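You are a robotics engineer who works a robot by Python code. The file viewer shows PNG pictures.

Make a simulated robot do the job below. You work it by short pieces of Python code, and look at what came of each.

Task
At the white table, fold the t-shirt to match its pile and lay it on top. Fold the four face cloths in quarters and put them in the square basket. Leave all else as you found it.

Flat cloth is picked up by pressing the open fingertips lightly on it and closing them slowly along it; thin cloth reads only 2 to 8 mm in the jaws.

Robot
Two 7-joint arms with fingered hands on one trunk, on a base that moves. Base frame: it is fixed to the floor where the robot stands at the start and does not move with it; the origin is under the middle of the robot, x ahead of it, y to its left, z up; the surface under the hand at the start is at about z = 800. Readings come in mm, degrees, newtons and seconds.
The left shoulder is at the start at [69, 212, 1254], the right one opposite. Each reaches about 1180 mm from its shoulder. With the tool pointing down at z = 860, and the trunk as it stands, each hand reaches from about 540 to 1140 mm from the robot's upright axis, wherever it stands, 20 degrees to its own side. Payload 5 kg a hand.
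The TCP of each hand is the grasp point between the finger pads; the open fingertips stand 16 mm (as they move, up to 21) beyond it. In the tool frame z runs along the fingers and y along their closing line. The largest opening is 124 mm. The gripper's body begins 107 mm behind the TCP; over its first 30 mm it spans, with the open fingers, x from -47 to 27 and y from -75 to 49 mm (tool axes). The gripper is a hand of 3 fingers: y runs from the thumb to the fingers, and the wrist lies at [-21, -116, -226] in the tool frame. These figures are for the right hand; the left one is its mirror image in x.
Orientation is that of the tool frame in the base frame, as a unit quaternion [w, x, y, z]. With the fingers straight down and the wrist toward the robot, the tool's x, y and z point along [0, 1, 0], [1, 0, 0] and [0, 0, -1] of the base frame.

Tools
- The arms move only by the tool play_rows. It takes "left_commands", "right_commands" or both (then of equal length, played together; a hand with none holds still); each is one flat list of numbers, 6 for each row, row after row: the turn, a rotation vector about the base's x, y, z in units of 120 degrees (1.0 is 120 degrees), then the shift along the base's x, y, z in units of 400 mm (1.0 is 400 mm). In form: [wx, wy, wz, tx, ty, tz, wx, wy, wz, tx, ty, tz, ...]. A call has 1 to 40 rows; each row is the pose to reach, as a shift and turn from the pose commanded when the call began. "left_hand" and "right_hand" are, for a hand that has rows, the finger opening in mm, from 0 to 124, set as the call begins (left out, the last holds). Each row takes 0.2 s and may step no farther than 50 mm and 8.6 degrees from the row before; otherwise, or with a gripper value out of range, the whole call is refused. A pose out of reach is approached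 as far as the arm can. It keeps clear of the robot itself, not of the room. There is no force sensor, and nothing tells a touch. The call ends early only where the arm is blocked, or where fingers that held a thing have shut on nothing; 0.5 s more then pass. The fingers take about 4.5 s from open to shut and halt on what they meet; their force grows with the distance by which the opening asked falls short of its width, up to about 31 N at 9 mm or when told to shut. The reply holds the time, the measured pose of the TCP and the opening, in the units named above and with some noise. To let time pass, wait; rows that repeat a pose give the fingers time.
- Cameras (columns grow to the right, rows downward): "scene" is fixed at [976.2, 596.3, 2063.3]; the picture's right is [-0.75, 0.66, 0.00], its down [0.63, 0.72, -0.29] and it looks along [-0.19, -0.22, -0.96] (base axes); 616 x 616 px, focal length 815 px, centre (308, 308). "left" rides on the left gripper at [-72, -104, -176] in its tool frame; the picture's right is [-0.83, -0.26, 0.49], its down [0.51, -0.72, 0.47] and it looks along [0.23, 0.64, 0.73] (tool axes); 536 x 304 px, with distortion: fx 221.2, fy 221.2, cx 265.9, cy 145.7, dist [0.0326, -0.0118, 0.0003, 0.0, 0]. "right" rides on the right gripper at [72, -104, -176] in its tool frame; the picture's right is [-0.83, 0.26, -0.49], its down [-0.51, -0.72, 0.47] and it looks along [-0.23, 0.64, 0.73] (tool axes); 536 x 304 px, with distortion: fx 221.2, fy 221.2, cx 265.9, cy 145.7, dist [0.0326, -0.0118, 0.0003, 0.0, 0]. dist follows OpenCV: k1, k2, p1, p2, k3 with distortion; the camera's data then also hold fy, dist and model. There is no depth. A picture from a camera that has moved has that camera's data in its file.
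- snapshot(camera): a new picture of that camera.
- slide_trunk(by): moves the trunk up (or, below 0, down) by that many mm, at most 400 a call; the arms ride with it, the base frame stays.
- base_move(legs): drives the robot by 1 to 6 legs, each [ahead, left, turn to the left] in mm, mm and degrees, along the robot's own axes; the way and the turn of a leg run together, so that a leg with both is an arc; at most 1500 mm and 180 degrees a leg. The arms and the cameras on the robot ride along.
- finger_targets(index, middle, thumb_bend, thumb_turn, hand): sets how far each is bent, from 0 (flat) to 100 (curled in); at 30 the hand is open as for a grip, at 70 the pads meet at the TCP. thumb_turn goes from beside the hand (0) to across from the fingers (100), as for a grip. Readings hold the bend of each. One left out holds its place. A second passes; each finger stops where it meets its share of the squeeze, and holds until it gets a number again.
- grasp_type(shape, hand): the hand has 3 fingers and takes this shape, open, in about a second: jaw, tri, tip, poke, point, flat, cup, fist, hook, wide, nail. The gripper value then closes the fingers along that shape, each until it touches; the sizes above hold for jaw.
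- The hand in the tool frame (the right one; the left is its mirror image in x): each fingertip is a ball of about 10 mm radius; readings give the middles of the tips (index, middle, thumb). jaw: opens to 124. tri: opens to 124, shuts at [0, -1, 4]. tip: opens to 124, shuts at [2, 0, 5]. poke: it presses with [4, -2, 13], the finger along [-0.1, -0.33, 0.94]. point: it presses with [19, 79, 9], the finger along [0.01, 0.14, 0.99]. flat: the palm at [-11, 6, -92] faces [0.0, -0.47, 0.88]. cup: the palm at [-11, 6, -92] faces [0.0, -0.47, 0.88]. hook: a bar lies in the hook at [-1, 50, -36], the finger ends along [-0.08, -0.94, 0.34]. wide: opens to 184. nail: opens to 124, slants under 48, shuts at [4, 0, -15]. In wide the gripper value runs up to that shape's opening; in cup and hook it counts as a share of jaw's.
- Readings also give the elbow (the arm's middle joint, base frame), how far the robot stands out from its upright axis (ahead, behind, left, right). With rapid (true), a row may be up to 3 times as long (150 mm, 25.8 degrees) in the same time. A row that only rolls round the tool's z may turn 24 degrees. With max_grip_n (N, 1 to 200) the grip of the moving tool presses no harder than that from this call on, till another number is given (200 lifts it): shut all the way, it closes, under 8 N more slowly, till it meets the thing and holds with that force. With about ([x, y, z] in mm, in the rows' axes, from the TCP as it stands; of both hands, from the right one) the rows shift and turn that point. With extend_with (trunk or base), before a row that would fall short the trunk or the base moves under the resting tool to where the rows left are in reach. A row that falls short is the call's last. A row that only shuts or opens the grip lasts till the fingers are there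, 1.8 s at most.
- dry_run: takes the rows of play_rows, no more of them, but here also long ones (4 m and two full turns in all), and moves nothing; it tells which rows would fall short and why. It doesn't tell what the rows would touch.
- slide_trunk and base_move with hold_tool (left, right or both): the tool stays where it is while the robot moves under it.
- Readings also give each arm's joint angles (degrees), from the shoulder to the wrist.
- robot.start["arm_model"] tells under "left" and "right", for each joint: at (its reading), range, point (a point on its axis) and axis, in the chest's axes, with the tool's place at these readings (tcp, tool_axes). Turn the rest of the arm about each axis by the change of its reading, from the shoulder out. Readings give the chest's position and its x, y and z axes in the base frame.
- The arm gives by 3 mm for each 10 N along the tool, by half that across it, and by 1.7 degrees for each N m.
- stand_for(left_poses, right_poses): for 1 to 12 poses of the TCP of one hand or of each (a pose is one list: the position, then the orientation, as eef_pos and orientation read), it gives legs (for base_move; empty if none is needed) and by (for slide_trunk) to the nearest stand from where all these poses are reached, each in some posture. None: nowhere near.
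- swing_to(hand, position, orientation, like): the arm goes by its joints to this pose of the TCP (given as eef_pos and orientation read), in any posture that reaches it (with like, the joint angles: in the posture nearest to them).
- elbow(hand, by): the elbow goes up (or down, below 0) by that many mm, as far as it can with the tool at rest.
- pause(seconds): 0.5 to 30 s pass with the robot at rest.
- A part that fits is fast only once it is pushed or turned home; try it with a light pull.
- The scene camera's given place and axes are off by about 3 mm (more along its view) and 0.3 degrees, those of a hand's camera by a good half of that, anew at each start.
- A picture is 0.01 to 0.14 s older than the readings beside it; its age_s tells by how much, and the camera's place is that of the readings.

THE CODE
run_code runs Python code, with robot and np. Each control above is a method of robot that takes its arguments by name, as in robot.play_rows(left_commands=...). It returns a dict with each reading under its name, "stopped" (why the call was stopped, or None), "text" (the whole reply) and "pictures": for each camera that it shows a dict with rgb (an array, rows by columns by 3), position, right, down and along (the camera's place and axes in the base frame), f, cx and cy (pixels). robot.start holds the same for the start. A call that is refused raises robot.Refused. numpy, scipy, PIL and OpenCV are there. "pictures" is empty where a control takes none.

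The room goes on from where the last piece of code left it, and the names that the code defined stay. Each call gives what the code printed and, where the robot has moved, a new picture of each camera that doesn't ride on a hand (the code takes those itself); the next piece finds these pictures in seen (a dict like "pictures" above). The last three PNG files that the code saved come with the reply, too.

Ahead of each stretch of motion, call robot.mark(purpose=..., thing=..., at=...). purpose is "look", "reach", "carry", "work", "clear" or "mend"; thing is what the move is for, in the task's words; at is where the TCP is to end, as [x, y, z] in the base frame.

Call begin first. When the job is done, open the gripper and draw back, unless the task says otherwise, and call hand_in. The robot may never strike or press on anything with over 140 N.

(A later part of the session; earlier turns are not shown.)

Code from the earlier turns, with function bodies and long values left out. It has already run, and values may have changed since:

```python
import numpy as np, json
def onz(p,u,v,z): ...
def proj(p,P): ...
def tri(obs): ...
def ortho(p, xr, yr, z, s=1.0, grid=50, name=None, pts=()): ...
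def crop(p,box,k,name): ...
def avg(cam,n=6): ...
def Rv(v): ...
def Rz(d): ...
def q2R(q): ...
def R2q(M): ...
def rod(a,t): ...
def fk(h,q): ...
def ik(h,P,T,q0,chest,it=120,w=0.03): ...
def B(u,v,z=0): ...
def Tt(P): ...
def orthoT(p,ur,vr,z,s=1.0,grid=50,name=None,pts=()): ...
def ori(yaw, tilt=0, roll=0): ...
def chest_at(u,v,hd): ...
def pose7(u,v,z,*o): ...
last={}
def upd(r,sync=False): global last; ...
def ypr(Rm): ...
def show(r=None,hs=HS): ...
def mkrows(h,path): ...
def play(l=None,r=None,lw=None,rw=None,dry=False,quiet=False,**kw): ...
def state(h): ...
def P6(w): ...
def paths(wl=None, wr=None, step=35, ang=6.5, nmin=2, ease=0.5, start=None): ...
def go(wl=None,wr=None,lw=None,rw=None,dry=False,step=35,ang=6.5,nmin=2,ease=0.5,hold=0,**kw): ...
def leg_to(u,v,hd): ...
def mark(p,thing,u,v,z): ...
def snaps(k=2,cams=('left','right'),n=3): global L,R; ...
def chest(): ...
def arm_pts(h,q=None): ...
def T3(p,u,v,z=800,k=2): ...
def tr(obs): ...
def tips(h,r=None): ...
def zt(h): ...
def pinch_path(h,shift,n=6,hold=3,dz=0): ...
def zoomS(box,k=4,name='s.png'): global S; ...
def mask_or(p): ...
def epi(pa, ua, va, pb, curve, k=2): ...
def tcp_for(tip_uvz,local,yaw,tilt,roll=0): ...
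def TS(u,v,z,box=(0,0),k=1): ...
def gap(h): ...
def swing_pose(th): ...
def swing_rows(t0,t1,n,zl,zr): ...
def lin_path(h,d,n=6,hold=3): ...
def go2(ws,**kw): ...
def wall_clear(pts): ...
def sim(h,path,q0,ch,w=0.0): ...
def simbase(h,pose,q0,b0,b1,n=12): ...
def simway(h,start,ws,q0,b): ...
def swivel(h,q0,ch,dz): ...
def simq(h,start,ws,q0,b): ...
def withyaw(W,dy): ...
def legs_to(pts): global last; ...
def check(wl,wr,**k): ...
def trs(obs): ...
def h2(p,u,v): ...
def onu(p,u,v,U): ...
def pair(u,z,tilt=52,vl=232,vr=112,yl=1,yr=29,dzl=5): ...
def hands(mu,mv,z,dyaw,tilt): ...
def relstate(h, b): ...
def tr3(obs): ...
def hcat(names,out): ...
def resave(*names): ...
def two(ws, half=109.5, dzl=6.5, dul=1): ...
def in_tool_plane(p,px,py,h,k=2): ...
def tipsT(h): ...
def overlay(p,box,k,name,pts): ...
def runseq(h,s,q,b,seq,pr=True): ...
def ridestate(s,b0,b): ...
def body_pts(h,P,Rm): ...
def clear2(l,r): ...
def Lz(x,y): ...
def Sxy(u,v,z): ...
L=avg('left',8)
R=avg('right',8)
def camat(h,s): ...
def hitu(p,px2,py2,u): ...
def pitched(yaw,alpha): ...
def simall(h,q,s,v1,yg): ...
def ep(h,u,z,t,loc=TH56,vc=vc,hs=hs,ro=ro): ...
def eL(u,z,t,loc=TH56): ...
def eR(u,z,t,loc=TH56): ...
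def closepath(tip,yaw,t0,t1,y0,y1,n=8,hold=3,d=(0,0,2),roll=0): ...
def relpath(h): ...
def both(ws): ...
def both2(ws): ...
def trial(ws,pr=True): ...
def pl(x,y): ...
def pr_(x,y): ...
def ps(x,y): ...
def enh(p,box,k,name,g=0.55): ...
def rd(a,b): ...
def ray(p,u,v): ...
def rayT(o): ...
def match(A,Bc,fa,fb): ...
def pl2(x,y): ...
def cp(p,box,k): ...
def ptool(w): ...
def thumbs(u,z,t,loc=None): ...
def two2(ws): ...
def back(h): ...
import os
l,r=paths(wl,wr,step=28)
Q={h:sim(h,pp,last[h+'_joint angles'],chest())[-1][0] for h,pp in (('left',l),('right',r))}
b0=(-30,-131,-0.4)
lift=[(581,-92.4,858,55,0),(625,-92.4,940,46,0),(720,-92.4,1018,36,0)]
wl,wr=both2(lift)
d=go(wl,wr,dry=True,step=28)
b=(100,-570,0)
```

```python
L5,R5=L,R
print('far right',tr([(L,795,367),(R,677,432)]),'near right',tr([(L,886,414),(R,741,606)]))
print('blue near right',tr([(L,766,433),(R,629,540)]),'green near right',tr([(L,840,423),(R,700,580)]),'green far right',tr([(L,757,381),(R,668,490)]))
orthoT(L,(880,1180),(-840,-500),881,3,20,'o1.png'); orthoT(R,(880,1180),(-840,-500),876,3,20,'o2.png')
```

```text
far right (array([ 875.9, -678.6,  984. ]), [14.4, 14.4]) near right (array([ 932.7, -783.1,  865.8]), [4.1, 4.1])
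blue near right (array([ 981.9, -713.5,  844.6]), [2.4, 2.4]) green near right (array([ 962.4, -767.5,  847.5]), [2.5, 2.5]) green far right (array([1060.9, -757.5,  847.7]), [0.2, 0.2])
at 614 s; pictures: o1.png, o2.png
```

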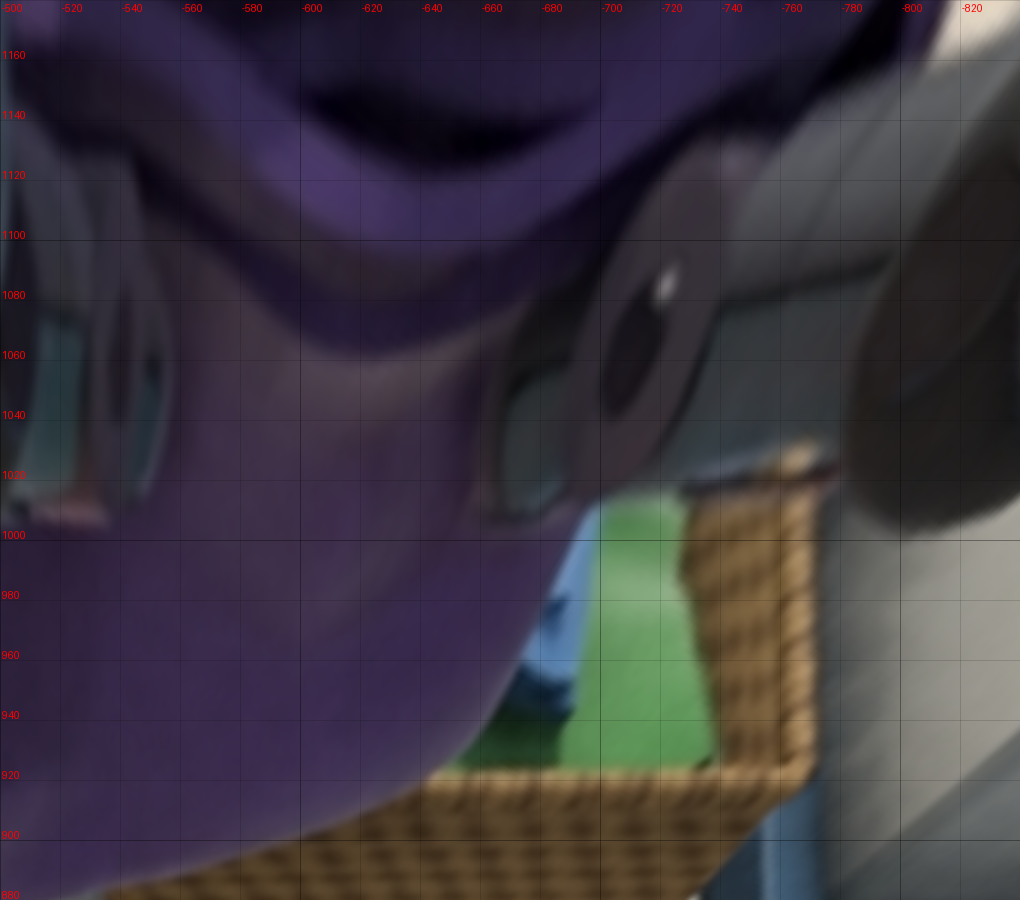

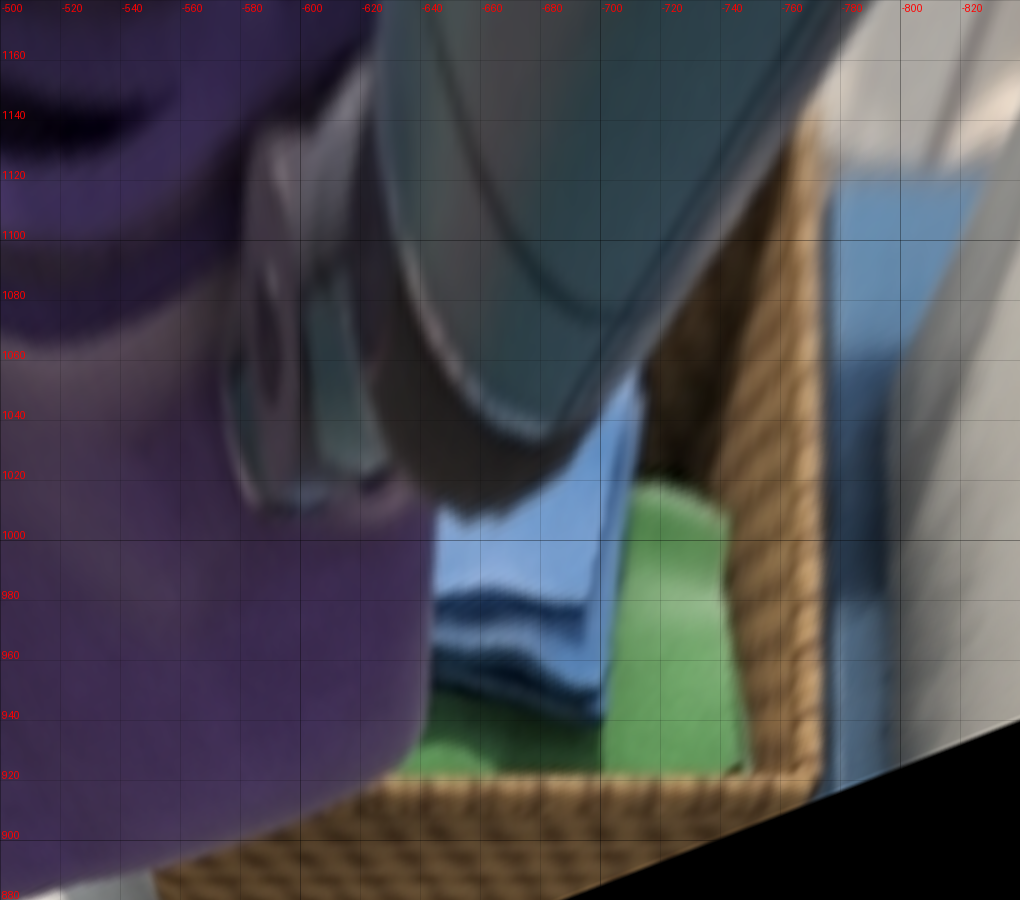

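```python
ws=[(945,-590,1026,36,0),(1040,-637,1016,34,0)]
rest=[(1043,-637,993,33,0),(1018,-637,968,33,0),(990,-637,940,32,0),(970,-637,912,30,0)]
trial(ws+rest)
wl,wr=both2(ws); d=go(wl,wr,dry=True,step=26)
if 'every row is in reach' in d['text']:
    mark('carry','face cloth',969,-716,905)
    go(wl,wr,step=26,ease=0.9); print(gap('left'),gap('right'))
    snaps(2,n=3)
```

```text
left 0.0 [[-1, -55, 102], [1, -54, 101], [3, -50, 100], [7, -44, 98], [2, -45, 101], [0, -48, 102]] [ 94.  31. -88.  97.   0. -48. 103.]
right 0.0 [[-4, -53, 110], [-2, -47, 110], [0, -37, 109], [4, -27, 107], [-1, -29, 110], [-4, -31, 112]] [100.  51. -97. 101.  -4. -31. 112.]
every row is in reach
left fingertips at the last pose, as now bent (base frame): [[1164.0, -408.0, 1020.0], [1163.0, -384.0, 1012.0], [1142.0, -403.0, 1004.0]]
right fingertips at the last pose, as now bent (base frame): [[1173.0, -465.0, 1011.0], [1183.0, -486.0, 1003.0], [1156.0, -477.0, 994.0]]
t 616.8 stopped None robot [  98. -570.] -0.2 chest z 1259.7
  left [1040.4 -638.4 1015.8] [  0.   33.8 -23.3] err [ 0.4 -1.4 -0.2] w 1.2 bend [70.0, 70.0, 66.0, 100.0] 
     tips [[-10.3, 7.3, 5.1], [15.0, 8.1, 5.0], [-1.1, -16.4, 4.0]] q [103.  29. -87.  91.   8. -44.  98.]
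  right [1039.5 -717.3 1009.4] [ 0.2 34.  22.9] err [ 0.5 -1.1 -0.1] w 0.0 bend [70.0, 71.0, 67.0, 100.0] 
     tips [[8.7, 5.1, 4.9], [-17.1, 4.9, 4.9], [-0.6, -19.5, 4.9]] q [111.  48. -99.  94.   5. -27. 107.]
[25.4 29.3] [26.3 29.5]
at 617 s; pictures: scene, left.png, right.png
```

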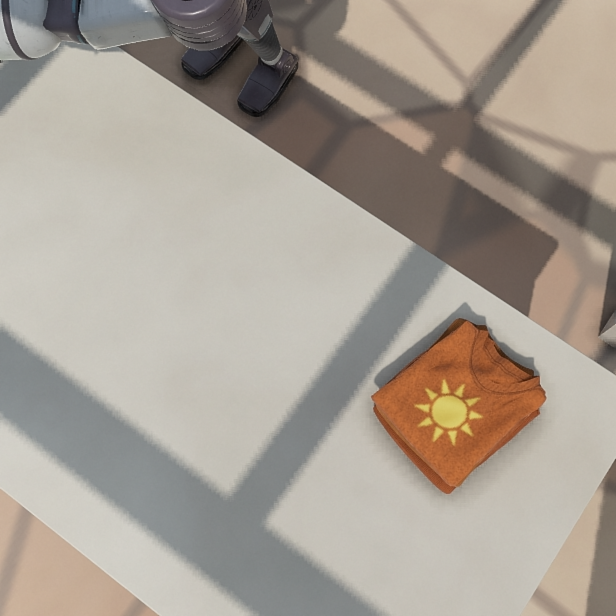

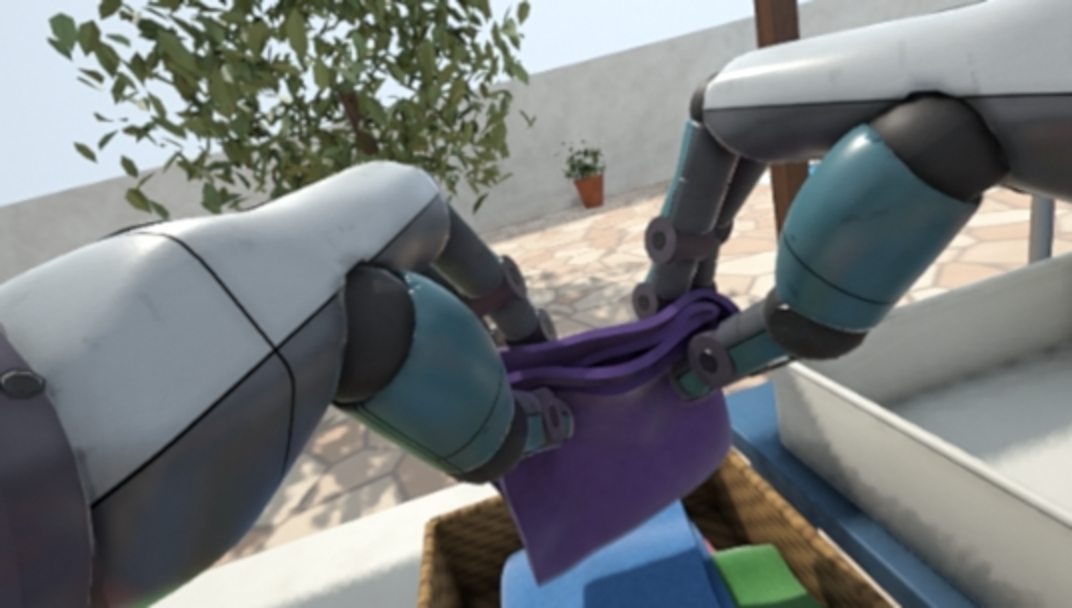

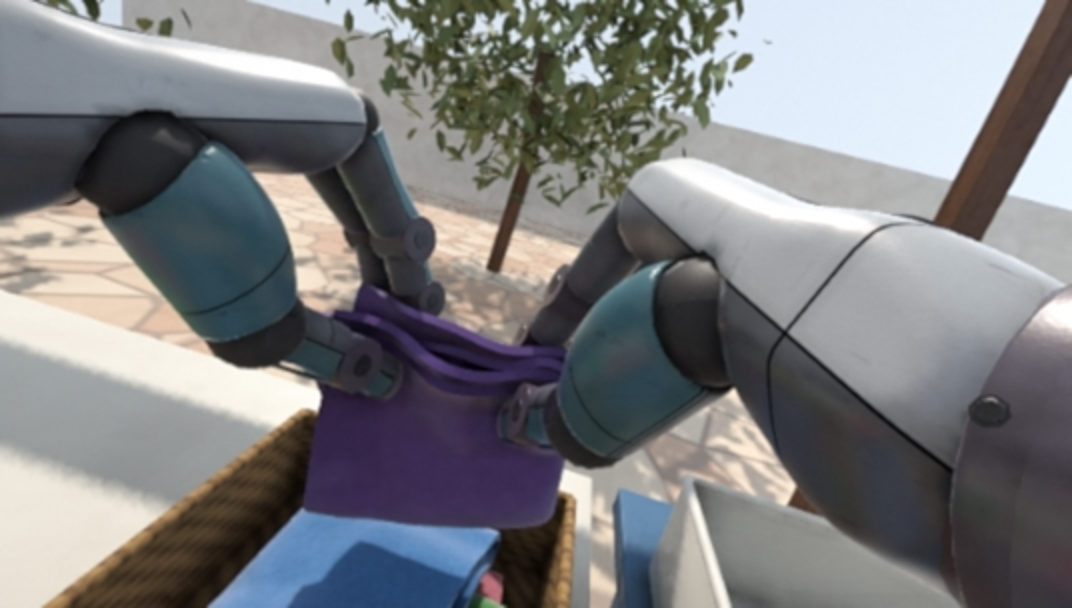

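```python
print('slab BL',tr([(L,540,585),(R,304,508)]),'BR',tr([(L,727,460),(R,545,524)]))
print('blue far right',tr([(L,680,500),(R,498,531)]),'blue far left',tr([(L,512,553),(R,302,510)]))
print('basket far left',tr([(L,427,520),(R,302,409)]), 'far right',T3(R,574,495,876))
orthoT(L,(980,1180),(-800,-520),878,3,20,'a.png'); orthoT(R,(980,1180),(-800,-520),873,3,20,'b.png'); hcat(['a.png','b.png'],'c.png'); os.remove('a.png'); os.remove('b.png')
```

```text
slab BL (array([1037. , -614.5,  899.7]), [2.5, 2.5]) BR (array([1075.4, -747.3,  904.6]), [1.4, 1.4])
blue far right (array([1103.6, -721.1,  859.6]), [0.5, 0.5]) blue far left (array([1052.4, -605.5,  896. ]), [13.1, 13.1])
basket far left (array([1163.3, -529.2,  860.1]), [2.6, 2.6]) far right [1143.3 -769.7  876. ]
at 617 s; pictures: c.png
```

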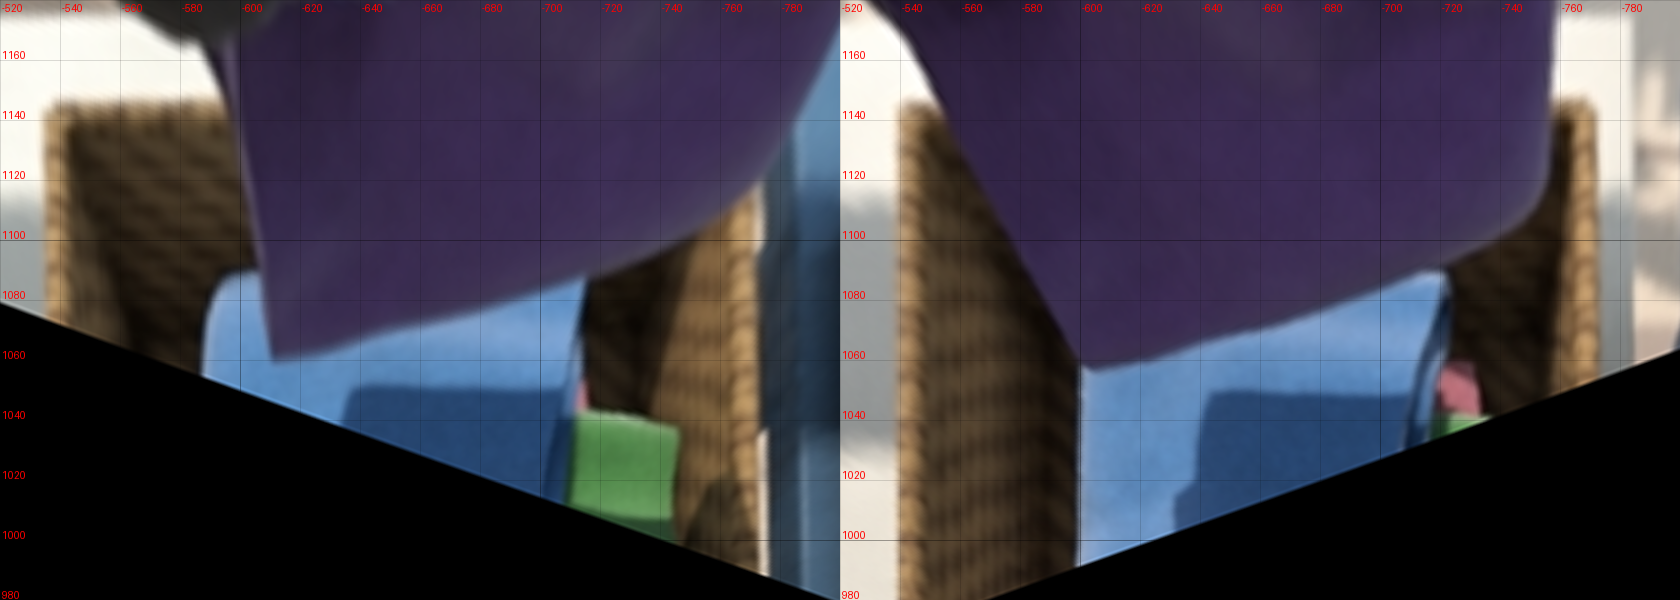

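```python
ws=[(1062,-635,1000,36,0),(1062,-635,984,36,0),(1040,-635,969,35,0),(1006,-635,946,33,0),(982,-635,922,31,0),(970,-635,908,29,0)]
trial(ws); wl,wr=both2(ws); d=go(wl,wr,dry=True,step=16)
if 'every row is in reach' in d['text']:
    go(wl,wr,step=16,ease=0.7); print(gap('left'),gap('right'),tipsT('left').round(),tipsT('right').round())
    snaps(2,n=3)
```

```text
left 0.0 [[4, -42, 99], [0, -44, 101], [2, -48, 102]] [ 94.  31. -88.  97.   2. -48. 102.]
right 0.0 [[1, -26, 109], [-4, -28, 111], [-2, -31, 111]] [101.  51. -98. 100.  -2. -31. 111.]
every row is in reach
left fingertips at the last pose, as now bent (base frame): [[1094.0, -421.0, 911.0], [1094.0, -397.0, 903.0], [1072.0, -417.0, 897.0]]
right fingertips at the last pose, as now bent (base frame): [[1104.0, -478.0, 903.0], [1113.0, -500.0, 895.0], [1086.0, -491.0, 887.0]]
t 620.0 stopped None robot [  98. -570.] -0.2 chest z 1259.5
  left [ 970.  -636.2  907.9] [  0.1  29.1 -23.1] err [-0.  -1.2 -0.1] w 0.9 bend [70.0, 70.0, 66.0, 100.0] 
     tips [[-10.3, 7.3, 5.1], [15.0, 8.1, 5.0], [-1.1, -16.4, 4.0]] q [ 94.  31. -88.  97.   2. -48. 102.]
  right [ 968.7 -714.9  901.5] [ 0.2 29.  22.8] err [-0.3 -0.7  0. ] w 0.0 bend [70.0, 71.0, 67.0, 100.0] 
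     tips [[8.7, 5.1, 4.9], [-17.1, 4.9, 4.9], [-0.6, -19.5, 4.9]] q [100.  51. -97. 100.  -2. -31. 110.]
[25.4 29.3] [26.3 29.5] [[ 977. -648.  911.]
 [ 982. -624.  903.]
 [ 957. -639.  897.]] [[ 974. -705.  903.]
 [ 978. -729.  894.]
 [ 954. -714.  888.]]
at 620 s; pictures: scene, left.png, right.png
```

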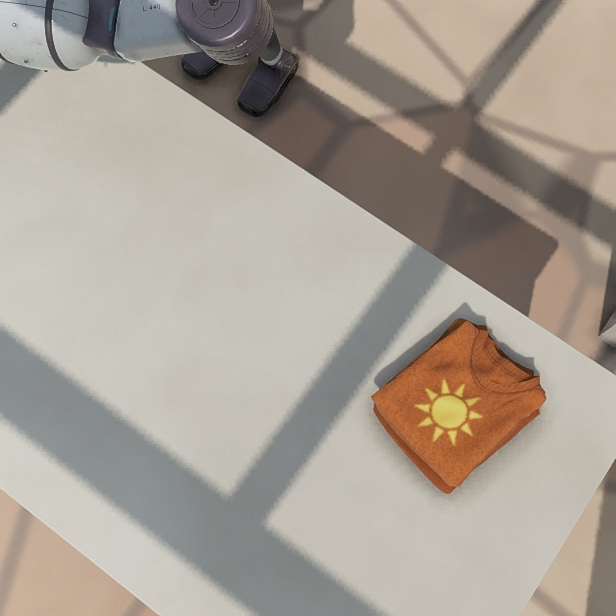

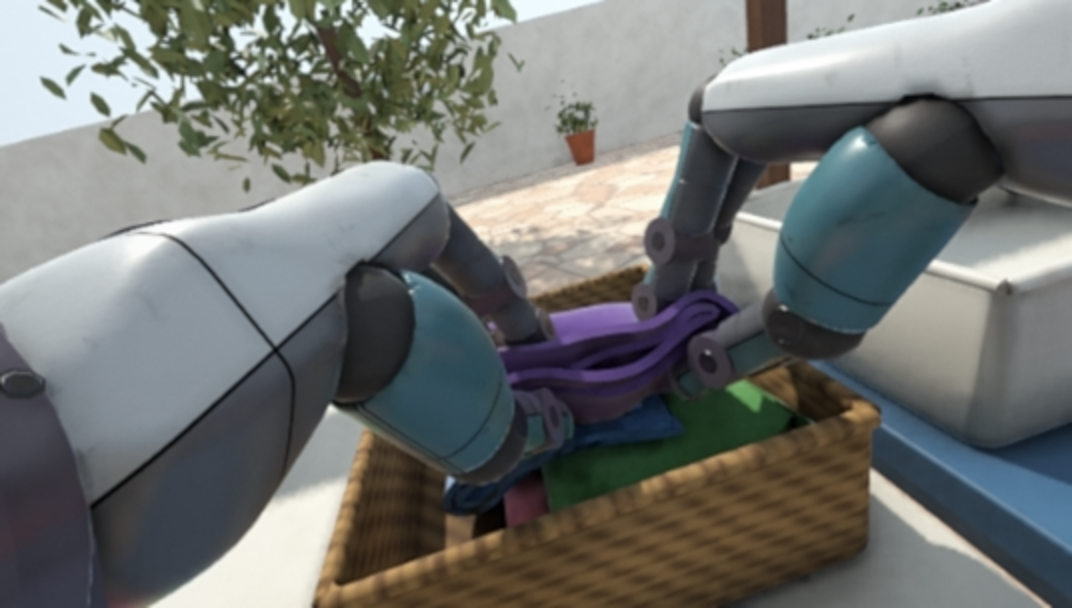

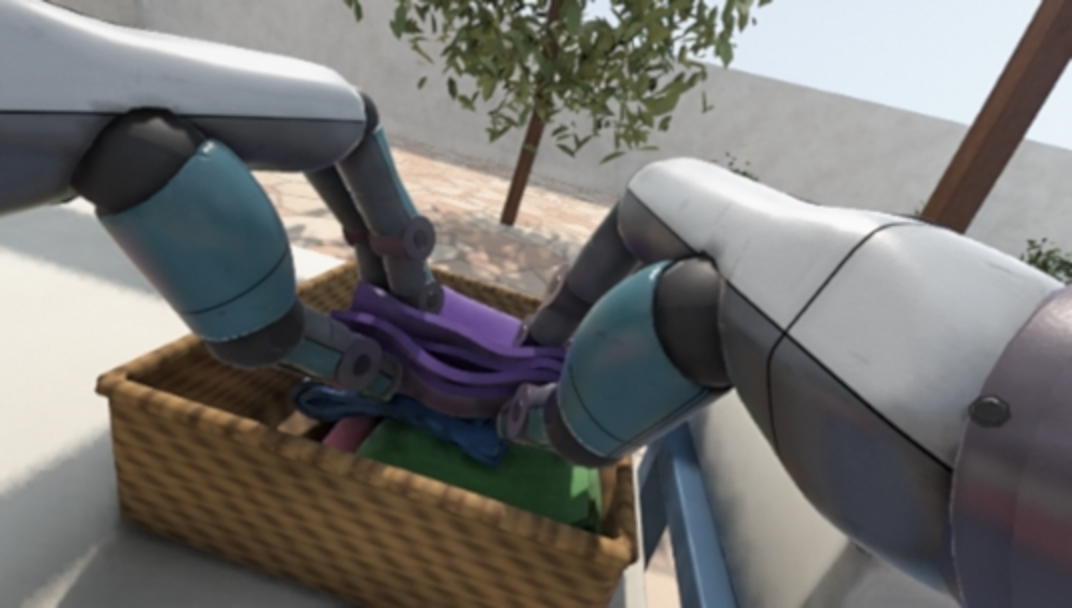

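```python
mark('clear','face cloth',947,-714,910)
def back2(h):
    s=state(h)
    return [P6(s+np.r_[-d,0,dz,0,dt,0]) for d,dz,dt in ((0,0.5,-0.5),(1,1.5,-2),(3,3,-4),(7,4.5,-6),(12,6,-8),(17,7,-10),(21,8,-11),(22,8,-11))]
l,r=back2('left'),back2('right'); print(clear2(l,r))
d=play(l,r,dry=True)
if 'every row is in reach' in d['text']:
    play(l,r,lw=38,rw=38); print(tipsT('left').round(),tipsT('right').round())
    snaps(2,n=3)
```

```text
24
every row is in reach
left fingertips at the last pose, as now bent (base frame): [[1073.0, -426.0, 918.0], [1071.0, -402.0, 908.0], [1049.0, -422.0, 908.0]]
right fingertips at the last pose, as now bent (base frame): [[1083.0, -483.0, 910.0], [1090.0, -505.0, 901.0], [1062.0, -496.0, 899.0]]
t 622.0 stopped None robot [  98. -570.] -0.2 chest z 1260.2
  left [ 948.2 -635.9  915.4] [  0.1  18.  -22.9] err [ 0.2 -0.9 -0.6] w 40.5 bend [58.0, 58.0, 56.0, 100.0] 
     tips [[-8.9, 29.2, 4.2], [16.6, 28.5, 4.9], [0.3, -29.8, 2.6]] q [ 99.  32. -90.  98.  20. -50.  96.]
  right [ 947.1 -715.6  908.8] [-0.1 17.9 22.9] err [ 0.1 -1.4 -0.7] w 38.7 bend [58.0, 58.0, 57.0, 100.0] 
     tips [[8.5, 29.8, 5.2], [-16.3, 29.5, 4.8], [-0.1, -29.6, 3.6]] q [ 112.   51. -108.  102.   20.  -30.  102.]
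[[ 976. -646.  924.]
 [ 979. -622.  914.]
 [ 921. -637.  904.]] [[ 976. -706.  917.]
 [ 978. -729.  908.]
 [ 920. -714.  896.]]
at 623 s; pictures: scene, left.png, right.png
```

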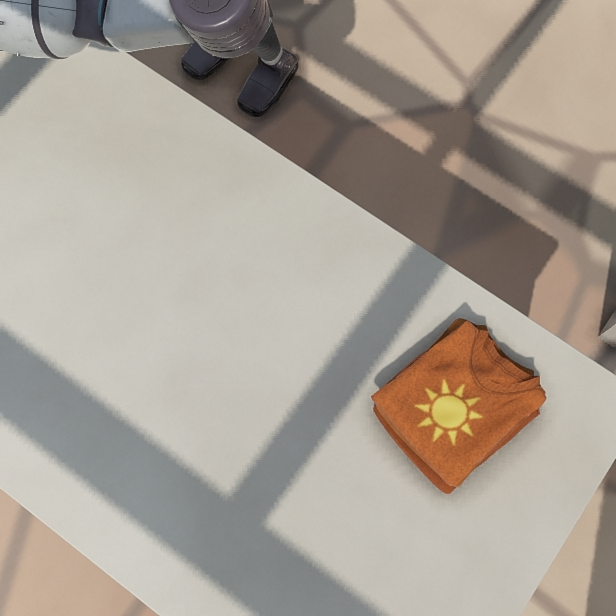

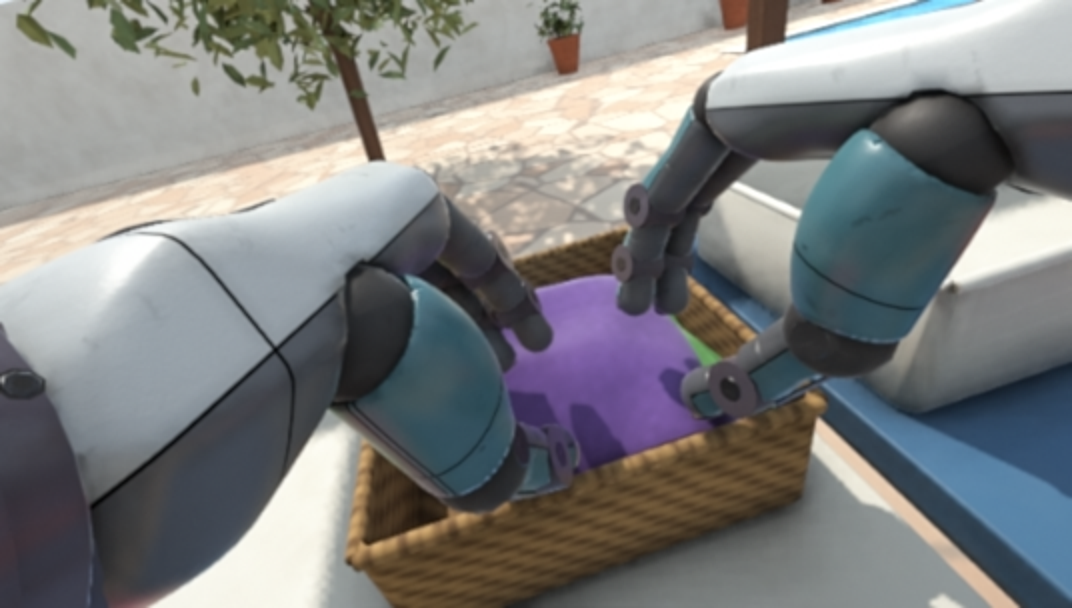

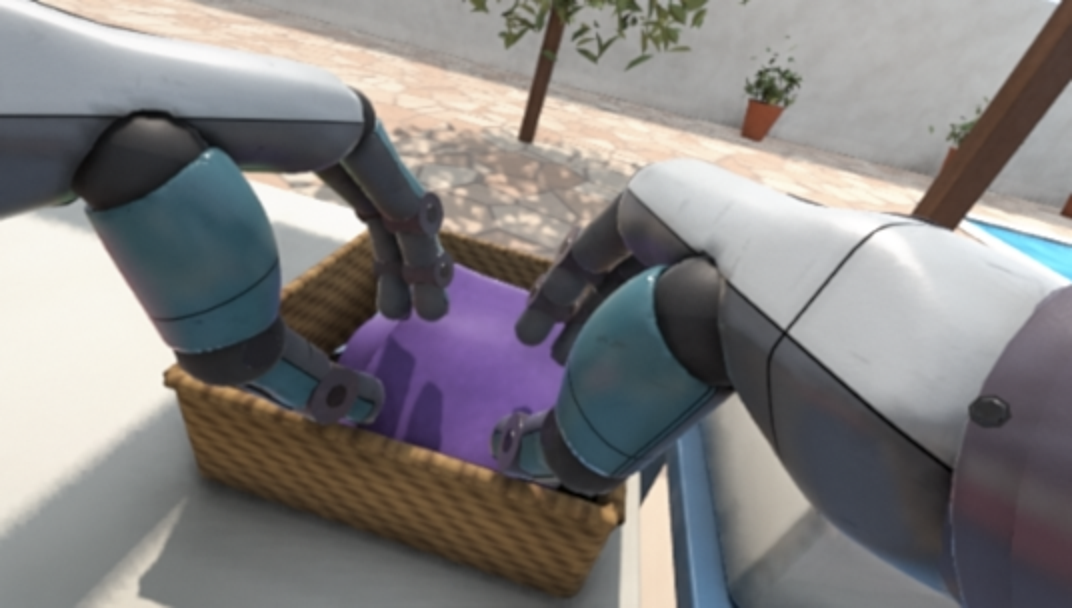

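```python
wl=[(948,-630,960,0,14,-22),(945,-560,1050,0,2,-10)]
wr=[(947,-720,954,0,14,22),(944,-770,1050,0,2,10)]
check(wl,wr); l,r=paths(wl,wr); print(clear2(l,r)); d=go(wl,wr,dry=True)
if 'every row is in reach' in d['text']:
    mark('clear','face cloth',*wr[-1][:3])
    go(wl,wr,lw=70,rw=70,step=30,ease=0.8)
    snaps(2,n=5)
```

```text
left 5 err 0.0 wall 797 j4 99.0 q [119.  34. -92.  97.  59. -65.  74.] elb [ 589. -123. 1268.]
right 5 err 0.0 wall 1398 j4 103.0 q [ 144.   45. -127.   99.   75.  -40.   67.] elb [  496. -1101.  1397.]
cams 86
26
every row is in reach
left fingertips at the last pose, as now bent (base frame): [[1075.0, -347.0, 1048.0], [1069.0, -323.0, 1043.0], [1015.0, -351.0, 1046.0]]
right fingertips at the last pose, as now bent (base frame): [[1115.0, -533.0, 1047.0], [1120.0, -556.0, 1043.0], [1059.0, -554.0, 1045.0]]
t 624.3 stopped None robot [  98. -570.] -0.2 chest z 1259.7
  left [ 945.  -561.2 1049.1] [ -0.1   1.8 -10.5] err [ 0.  -1.2 -0.9] w 67.5 bend [47.0, 47.0, 50.0, 100.0] 
     tips [[-9.1, 45.4, 5.1], [16.2, 45.7, 4.4], [-1.0, -44.9, 3.2]] q [118.  34. -91.  96.  59. -65.  74.]
  right [ 943.8 -771.5 1049.4] [-0.1  2.1 10.1] err [-0.2 -1.5 -0.6] w 68.5 bend [47.0, 48.0, 48.0, 100.0] 
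     tips [[7.6, 44.2, 4.3], [-16.0, 45.5, 4.8], [0.3, -46.1, 4.1]] q [ 140.   47. -121.   99.   73.  -44.   65.]
at 624 s; pictures: scene, left.png, right.png
```

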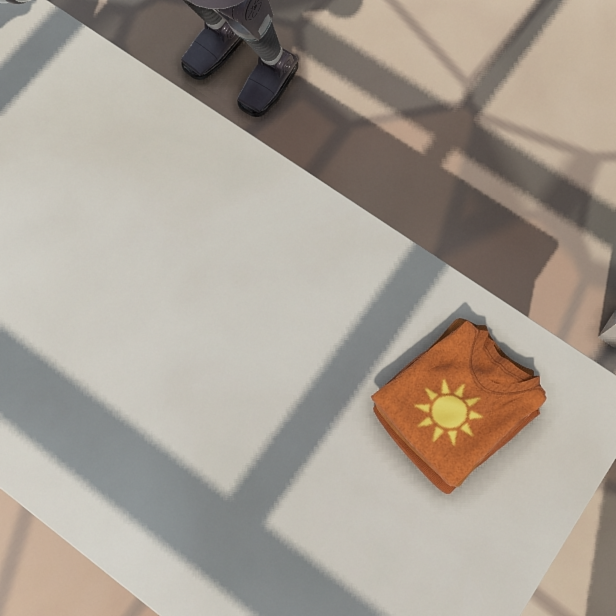

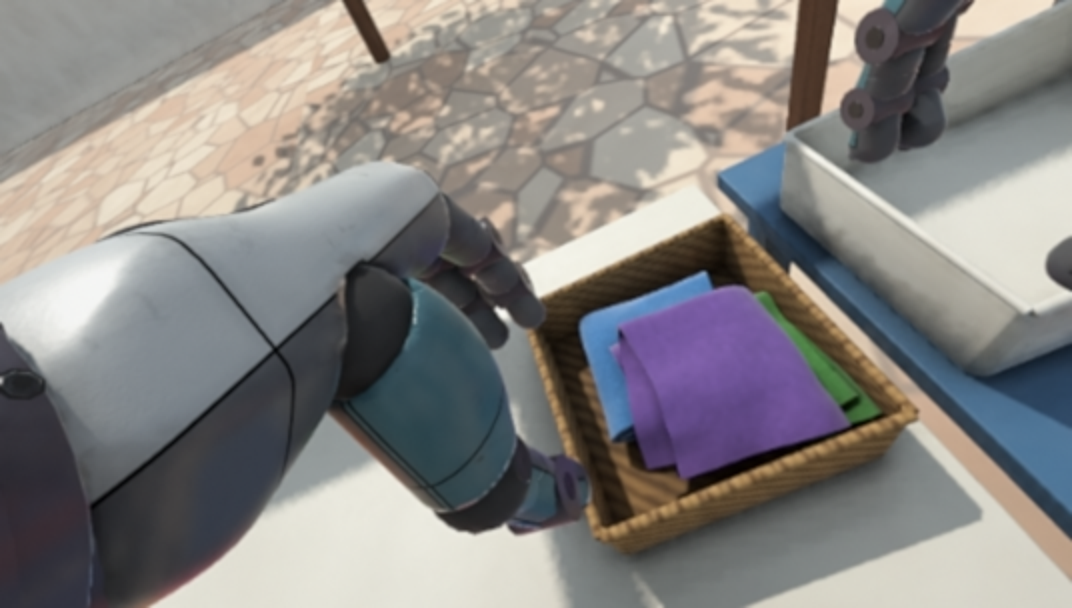

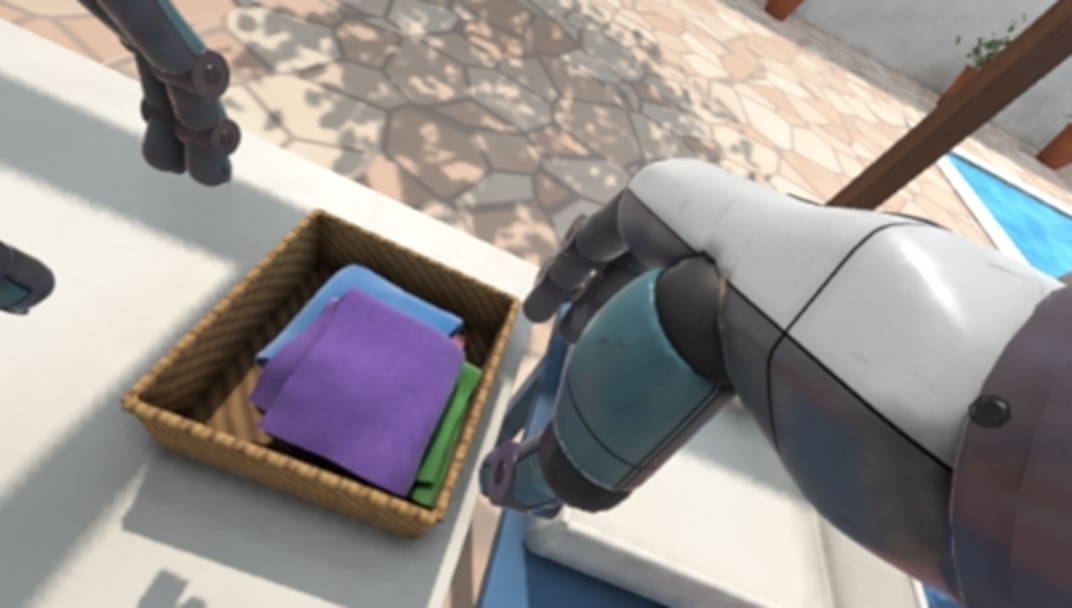

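```python
for n,o in dict(pFL=[(L,618,325),(R,353,287)],pNL=[(L,683,479),(R,258,424)],pNR=[(L,850,426),(R,408,495)],pFR=[(L,745,288),(R,462,350)],bFR=[(L,707,271),(R,463,320)],bNL=[(L,614,440),(R,256,357)],
                 kNL=[(L,596,538),(R,123,401)],kNR=[(L,916,413),(R,438,522)],kFR=[(L,724,214),(R,517,301)]).items(): print(n,tr(o))
S=avg('scene',5); crop(S,(350,285,570,505),4,'s.png'); crop(L,(255,95,475,290),5,'a.png')
```

```text
pFL (array([1066.8, -621.9,  879. ]), [1.5, 1.5])
pNL (array([ 938.6, -614.8,  838. ]), [1.8, 1.8])
pNR (array([ 929.6, -744.3,  841.2]), [1.5, 1.5])
pFR (array([1050.9, -735.8,  878. ]), [0.4, 0.4])
bFR (array([1096.2, -724.6,  859.4]), [1.2, 1.2])
bNL (array([ 993.8, -574.1,  822.2]), [1.1, 1.1])
kNL (array([ 917.5, -535.3,  855.1]), [0.7, 0.7])
kNR (array([ 912.8, -770.5,  876.6]), [0.2, 0.2])
kFR (array([1139.3, -767.9,  874.1]), [3.2, 3.2])
at 624 s; pictures: s.png, a.png
```

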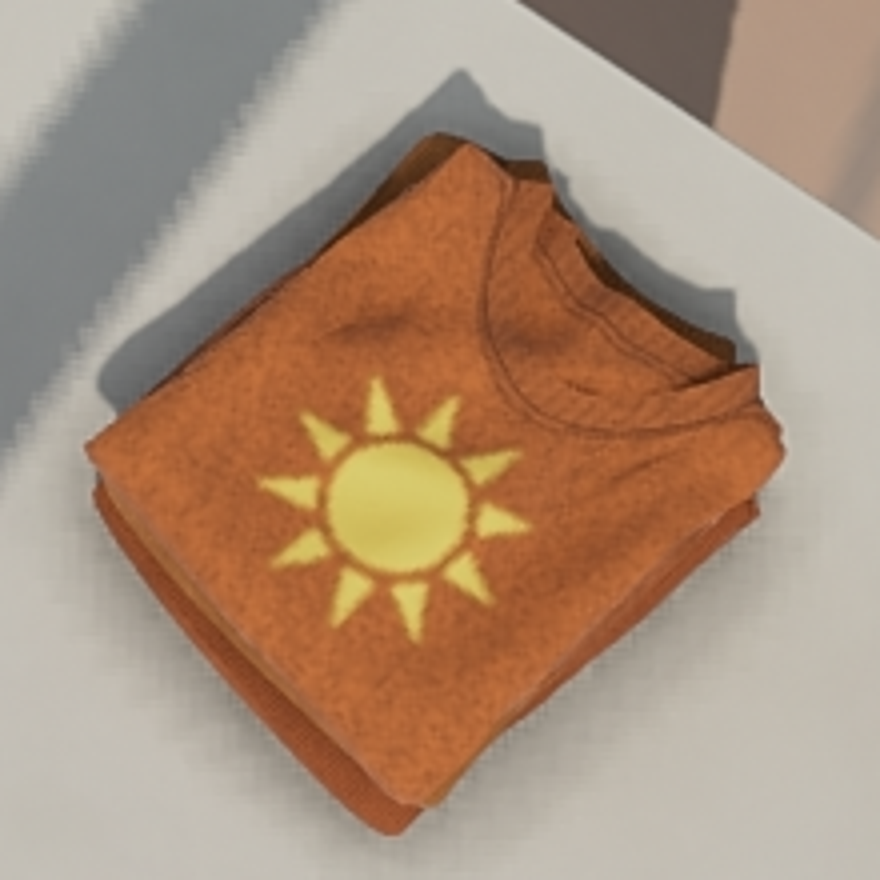

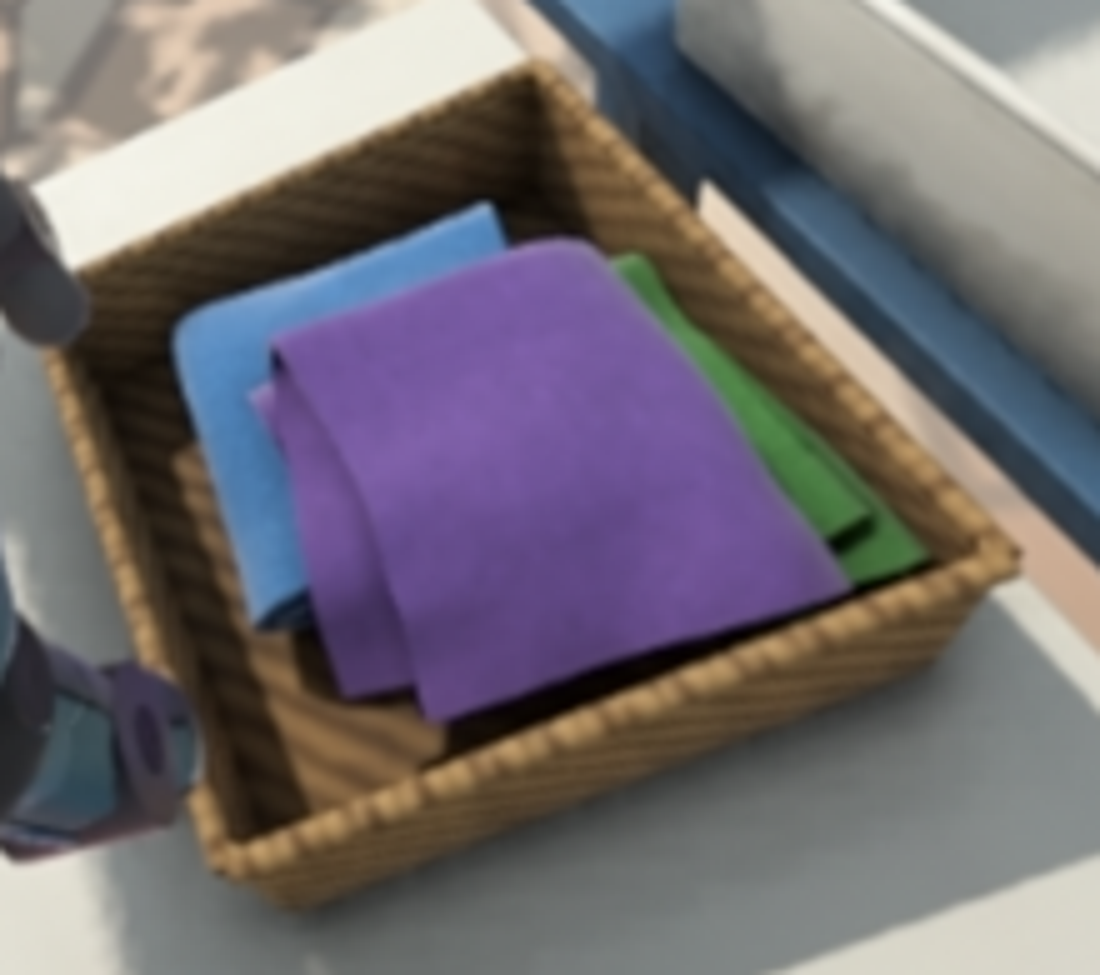

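```python
wl=[(790,-440,1060,0,8,-3)]; wr=[(790,-760,1060,0,8,3)]
check(wl,wr); d=go(wl,wr,dry=True)
if 'every row is in reach' in d['text']:
    mark('clear','face cloth',*wr[-1][:3])
    go(wl,wr,lw=100,rw=100,step=30,ease=0.9)
    snaps(2,n=3)
```

```text
left 6 err 0.0 wall 636 j4 127.0 q [121.  54. -94. 127.  49. -75.  81.] elb [ 484.    6. 1276.]
right 6 err 0.0 wall 1398 j4 127.0 q [ 147.   56. -124.  127.   52.  -59.   85.] elb [  428. -1163.  1380.]
cams 137
every row is in reach
left fingertips at the last pose, as now bent (base frame): [[913.0, -259.0, 1062.0], [908.0, -235.0, 1060.0], [824.0, -270.0, 1051.0]]
right fingertips at the last pose, as now bent (base frame): [[977.0, -554.0, 1062.0], [984.0, -577.0, 1060.0], [892.0, -581.0, 1050.0]]
t 626.4 stopped None robot [  98. -570.] -0.2 chest z 1259.9
  left [ 790.5 -441.  1059.5] [-0.1  8.2 -3. ] err [ 0.5 -1.  -0.5] w 98.0 bend [38.0, 38.0, 39.0, 98.0] 
     tips [[-9.1, 58.5, 5.1], [16.7, 59.3, 5.8], [-0.9, -61.4, 2.9]] q [122.  54. -94. 127.  49. -75.  81.]
  right [ 790.1 -761.1 1059.9] [0.1 8.3 3. ] err [ 0.1 -1.1 -0.1] w 100.3 bend [38.0, 38.0, 38.0, 99.0] 
     tips [[8.4, 58.4, 4.2], [-15.6, 60.4, 5.1], [0.2, -61.0, 3.6]] q [ 143.   58. -120.  127.   52.  -60.   83.]
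at 626 s; pictures: scene, left.png, right.png
```

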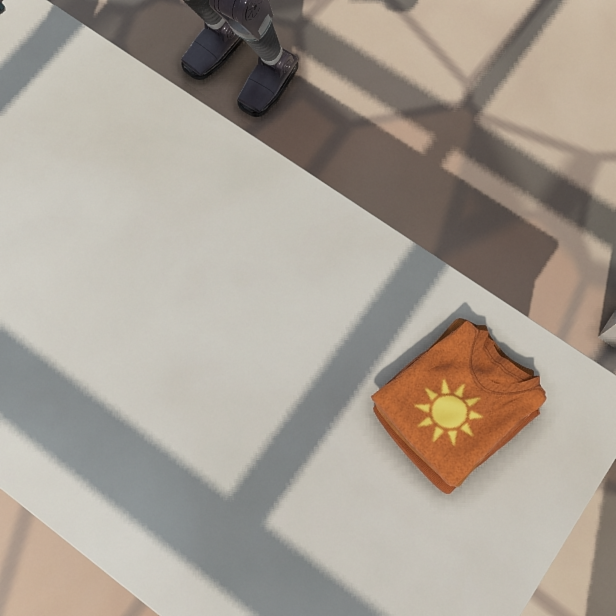

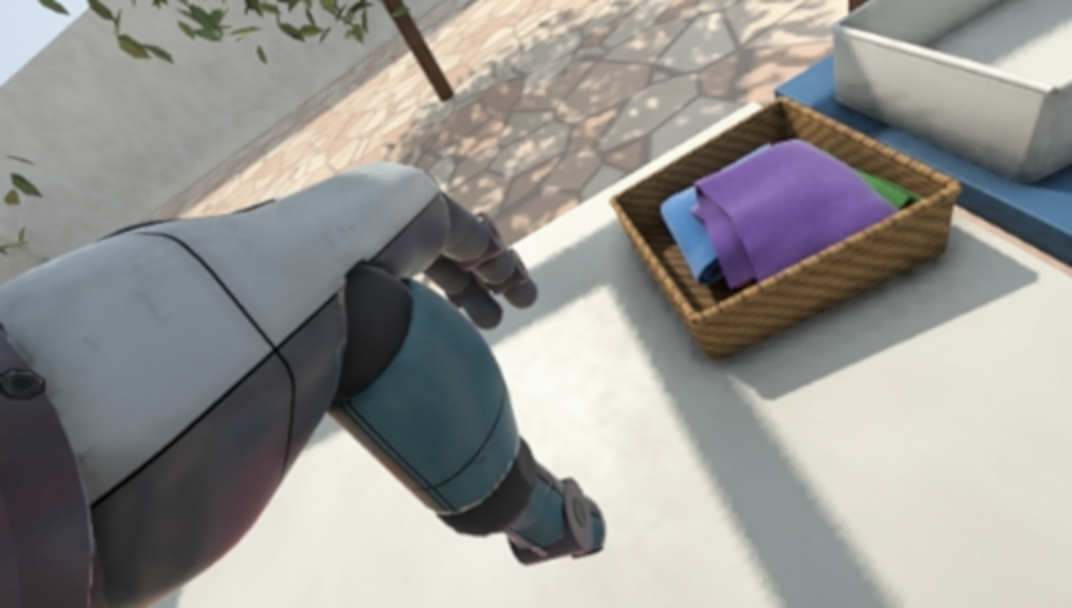

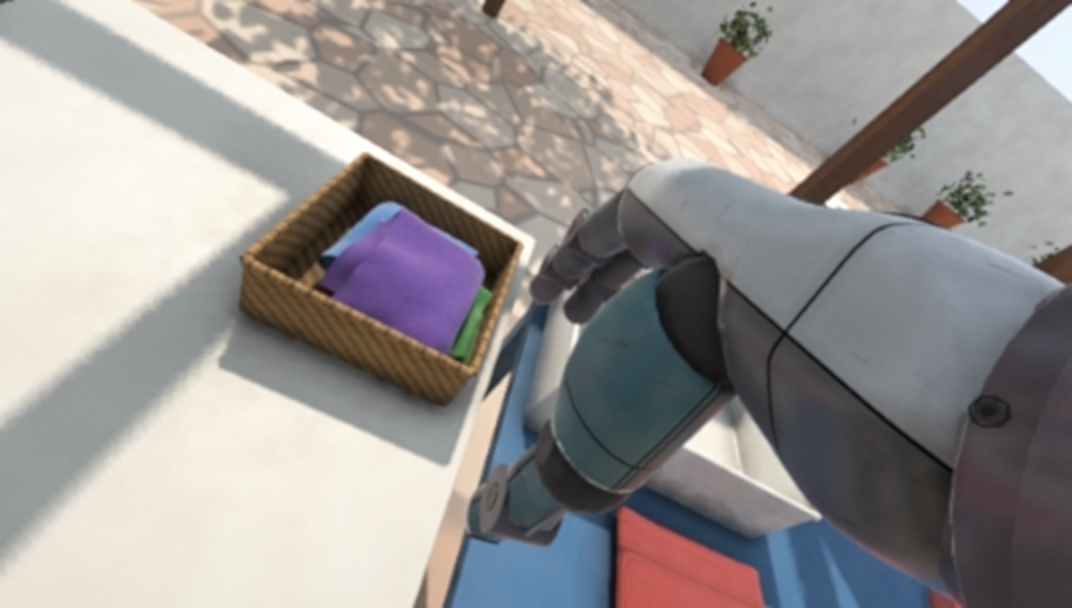

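Request:
hand_in()

```text
Handed in.
```

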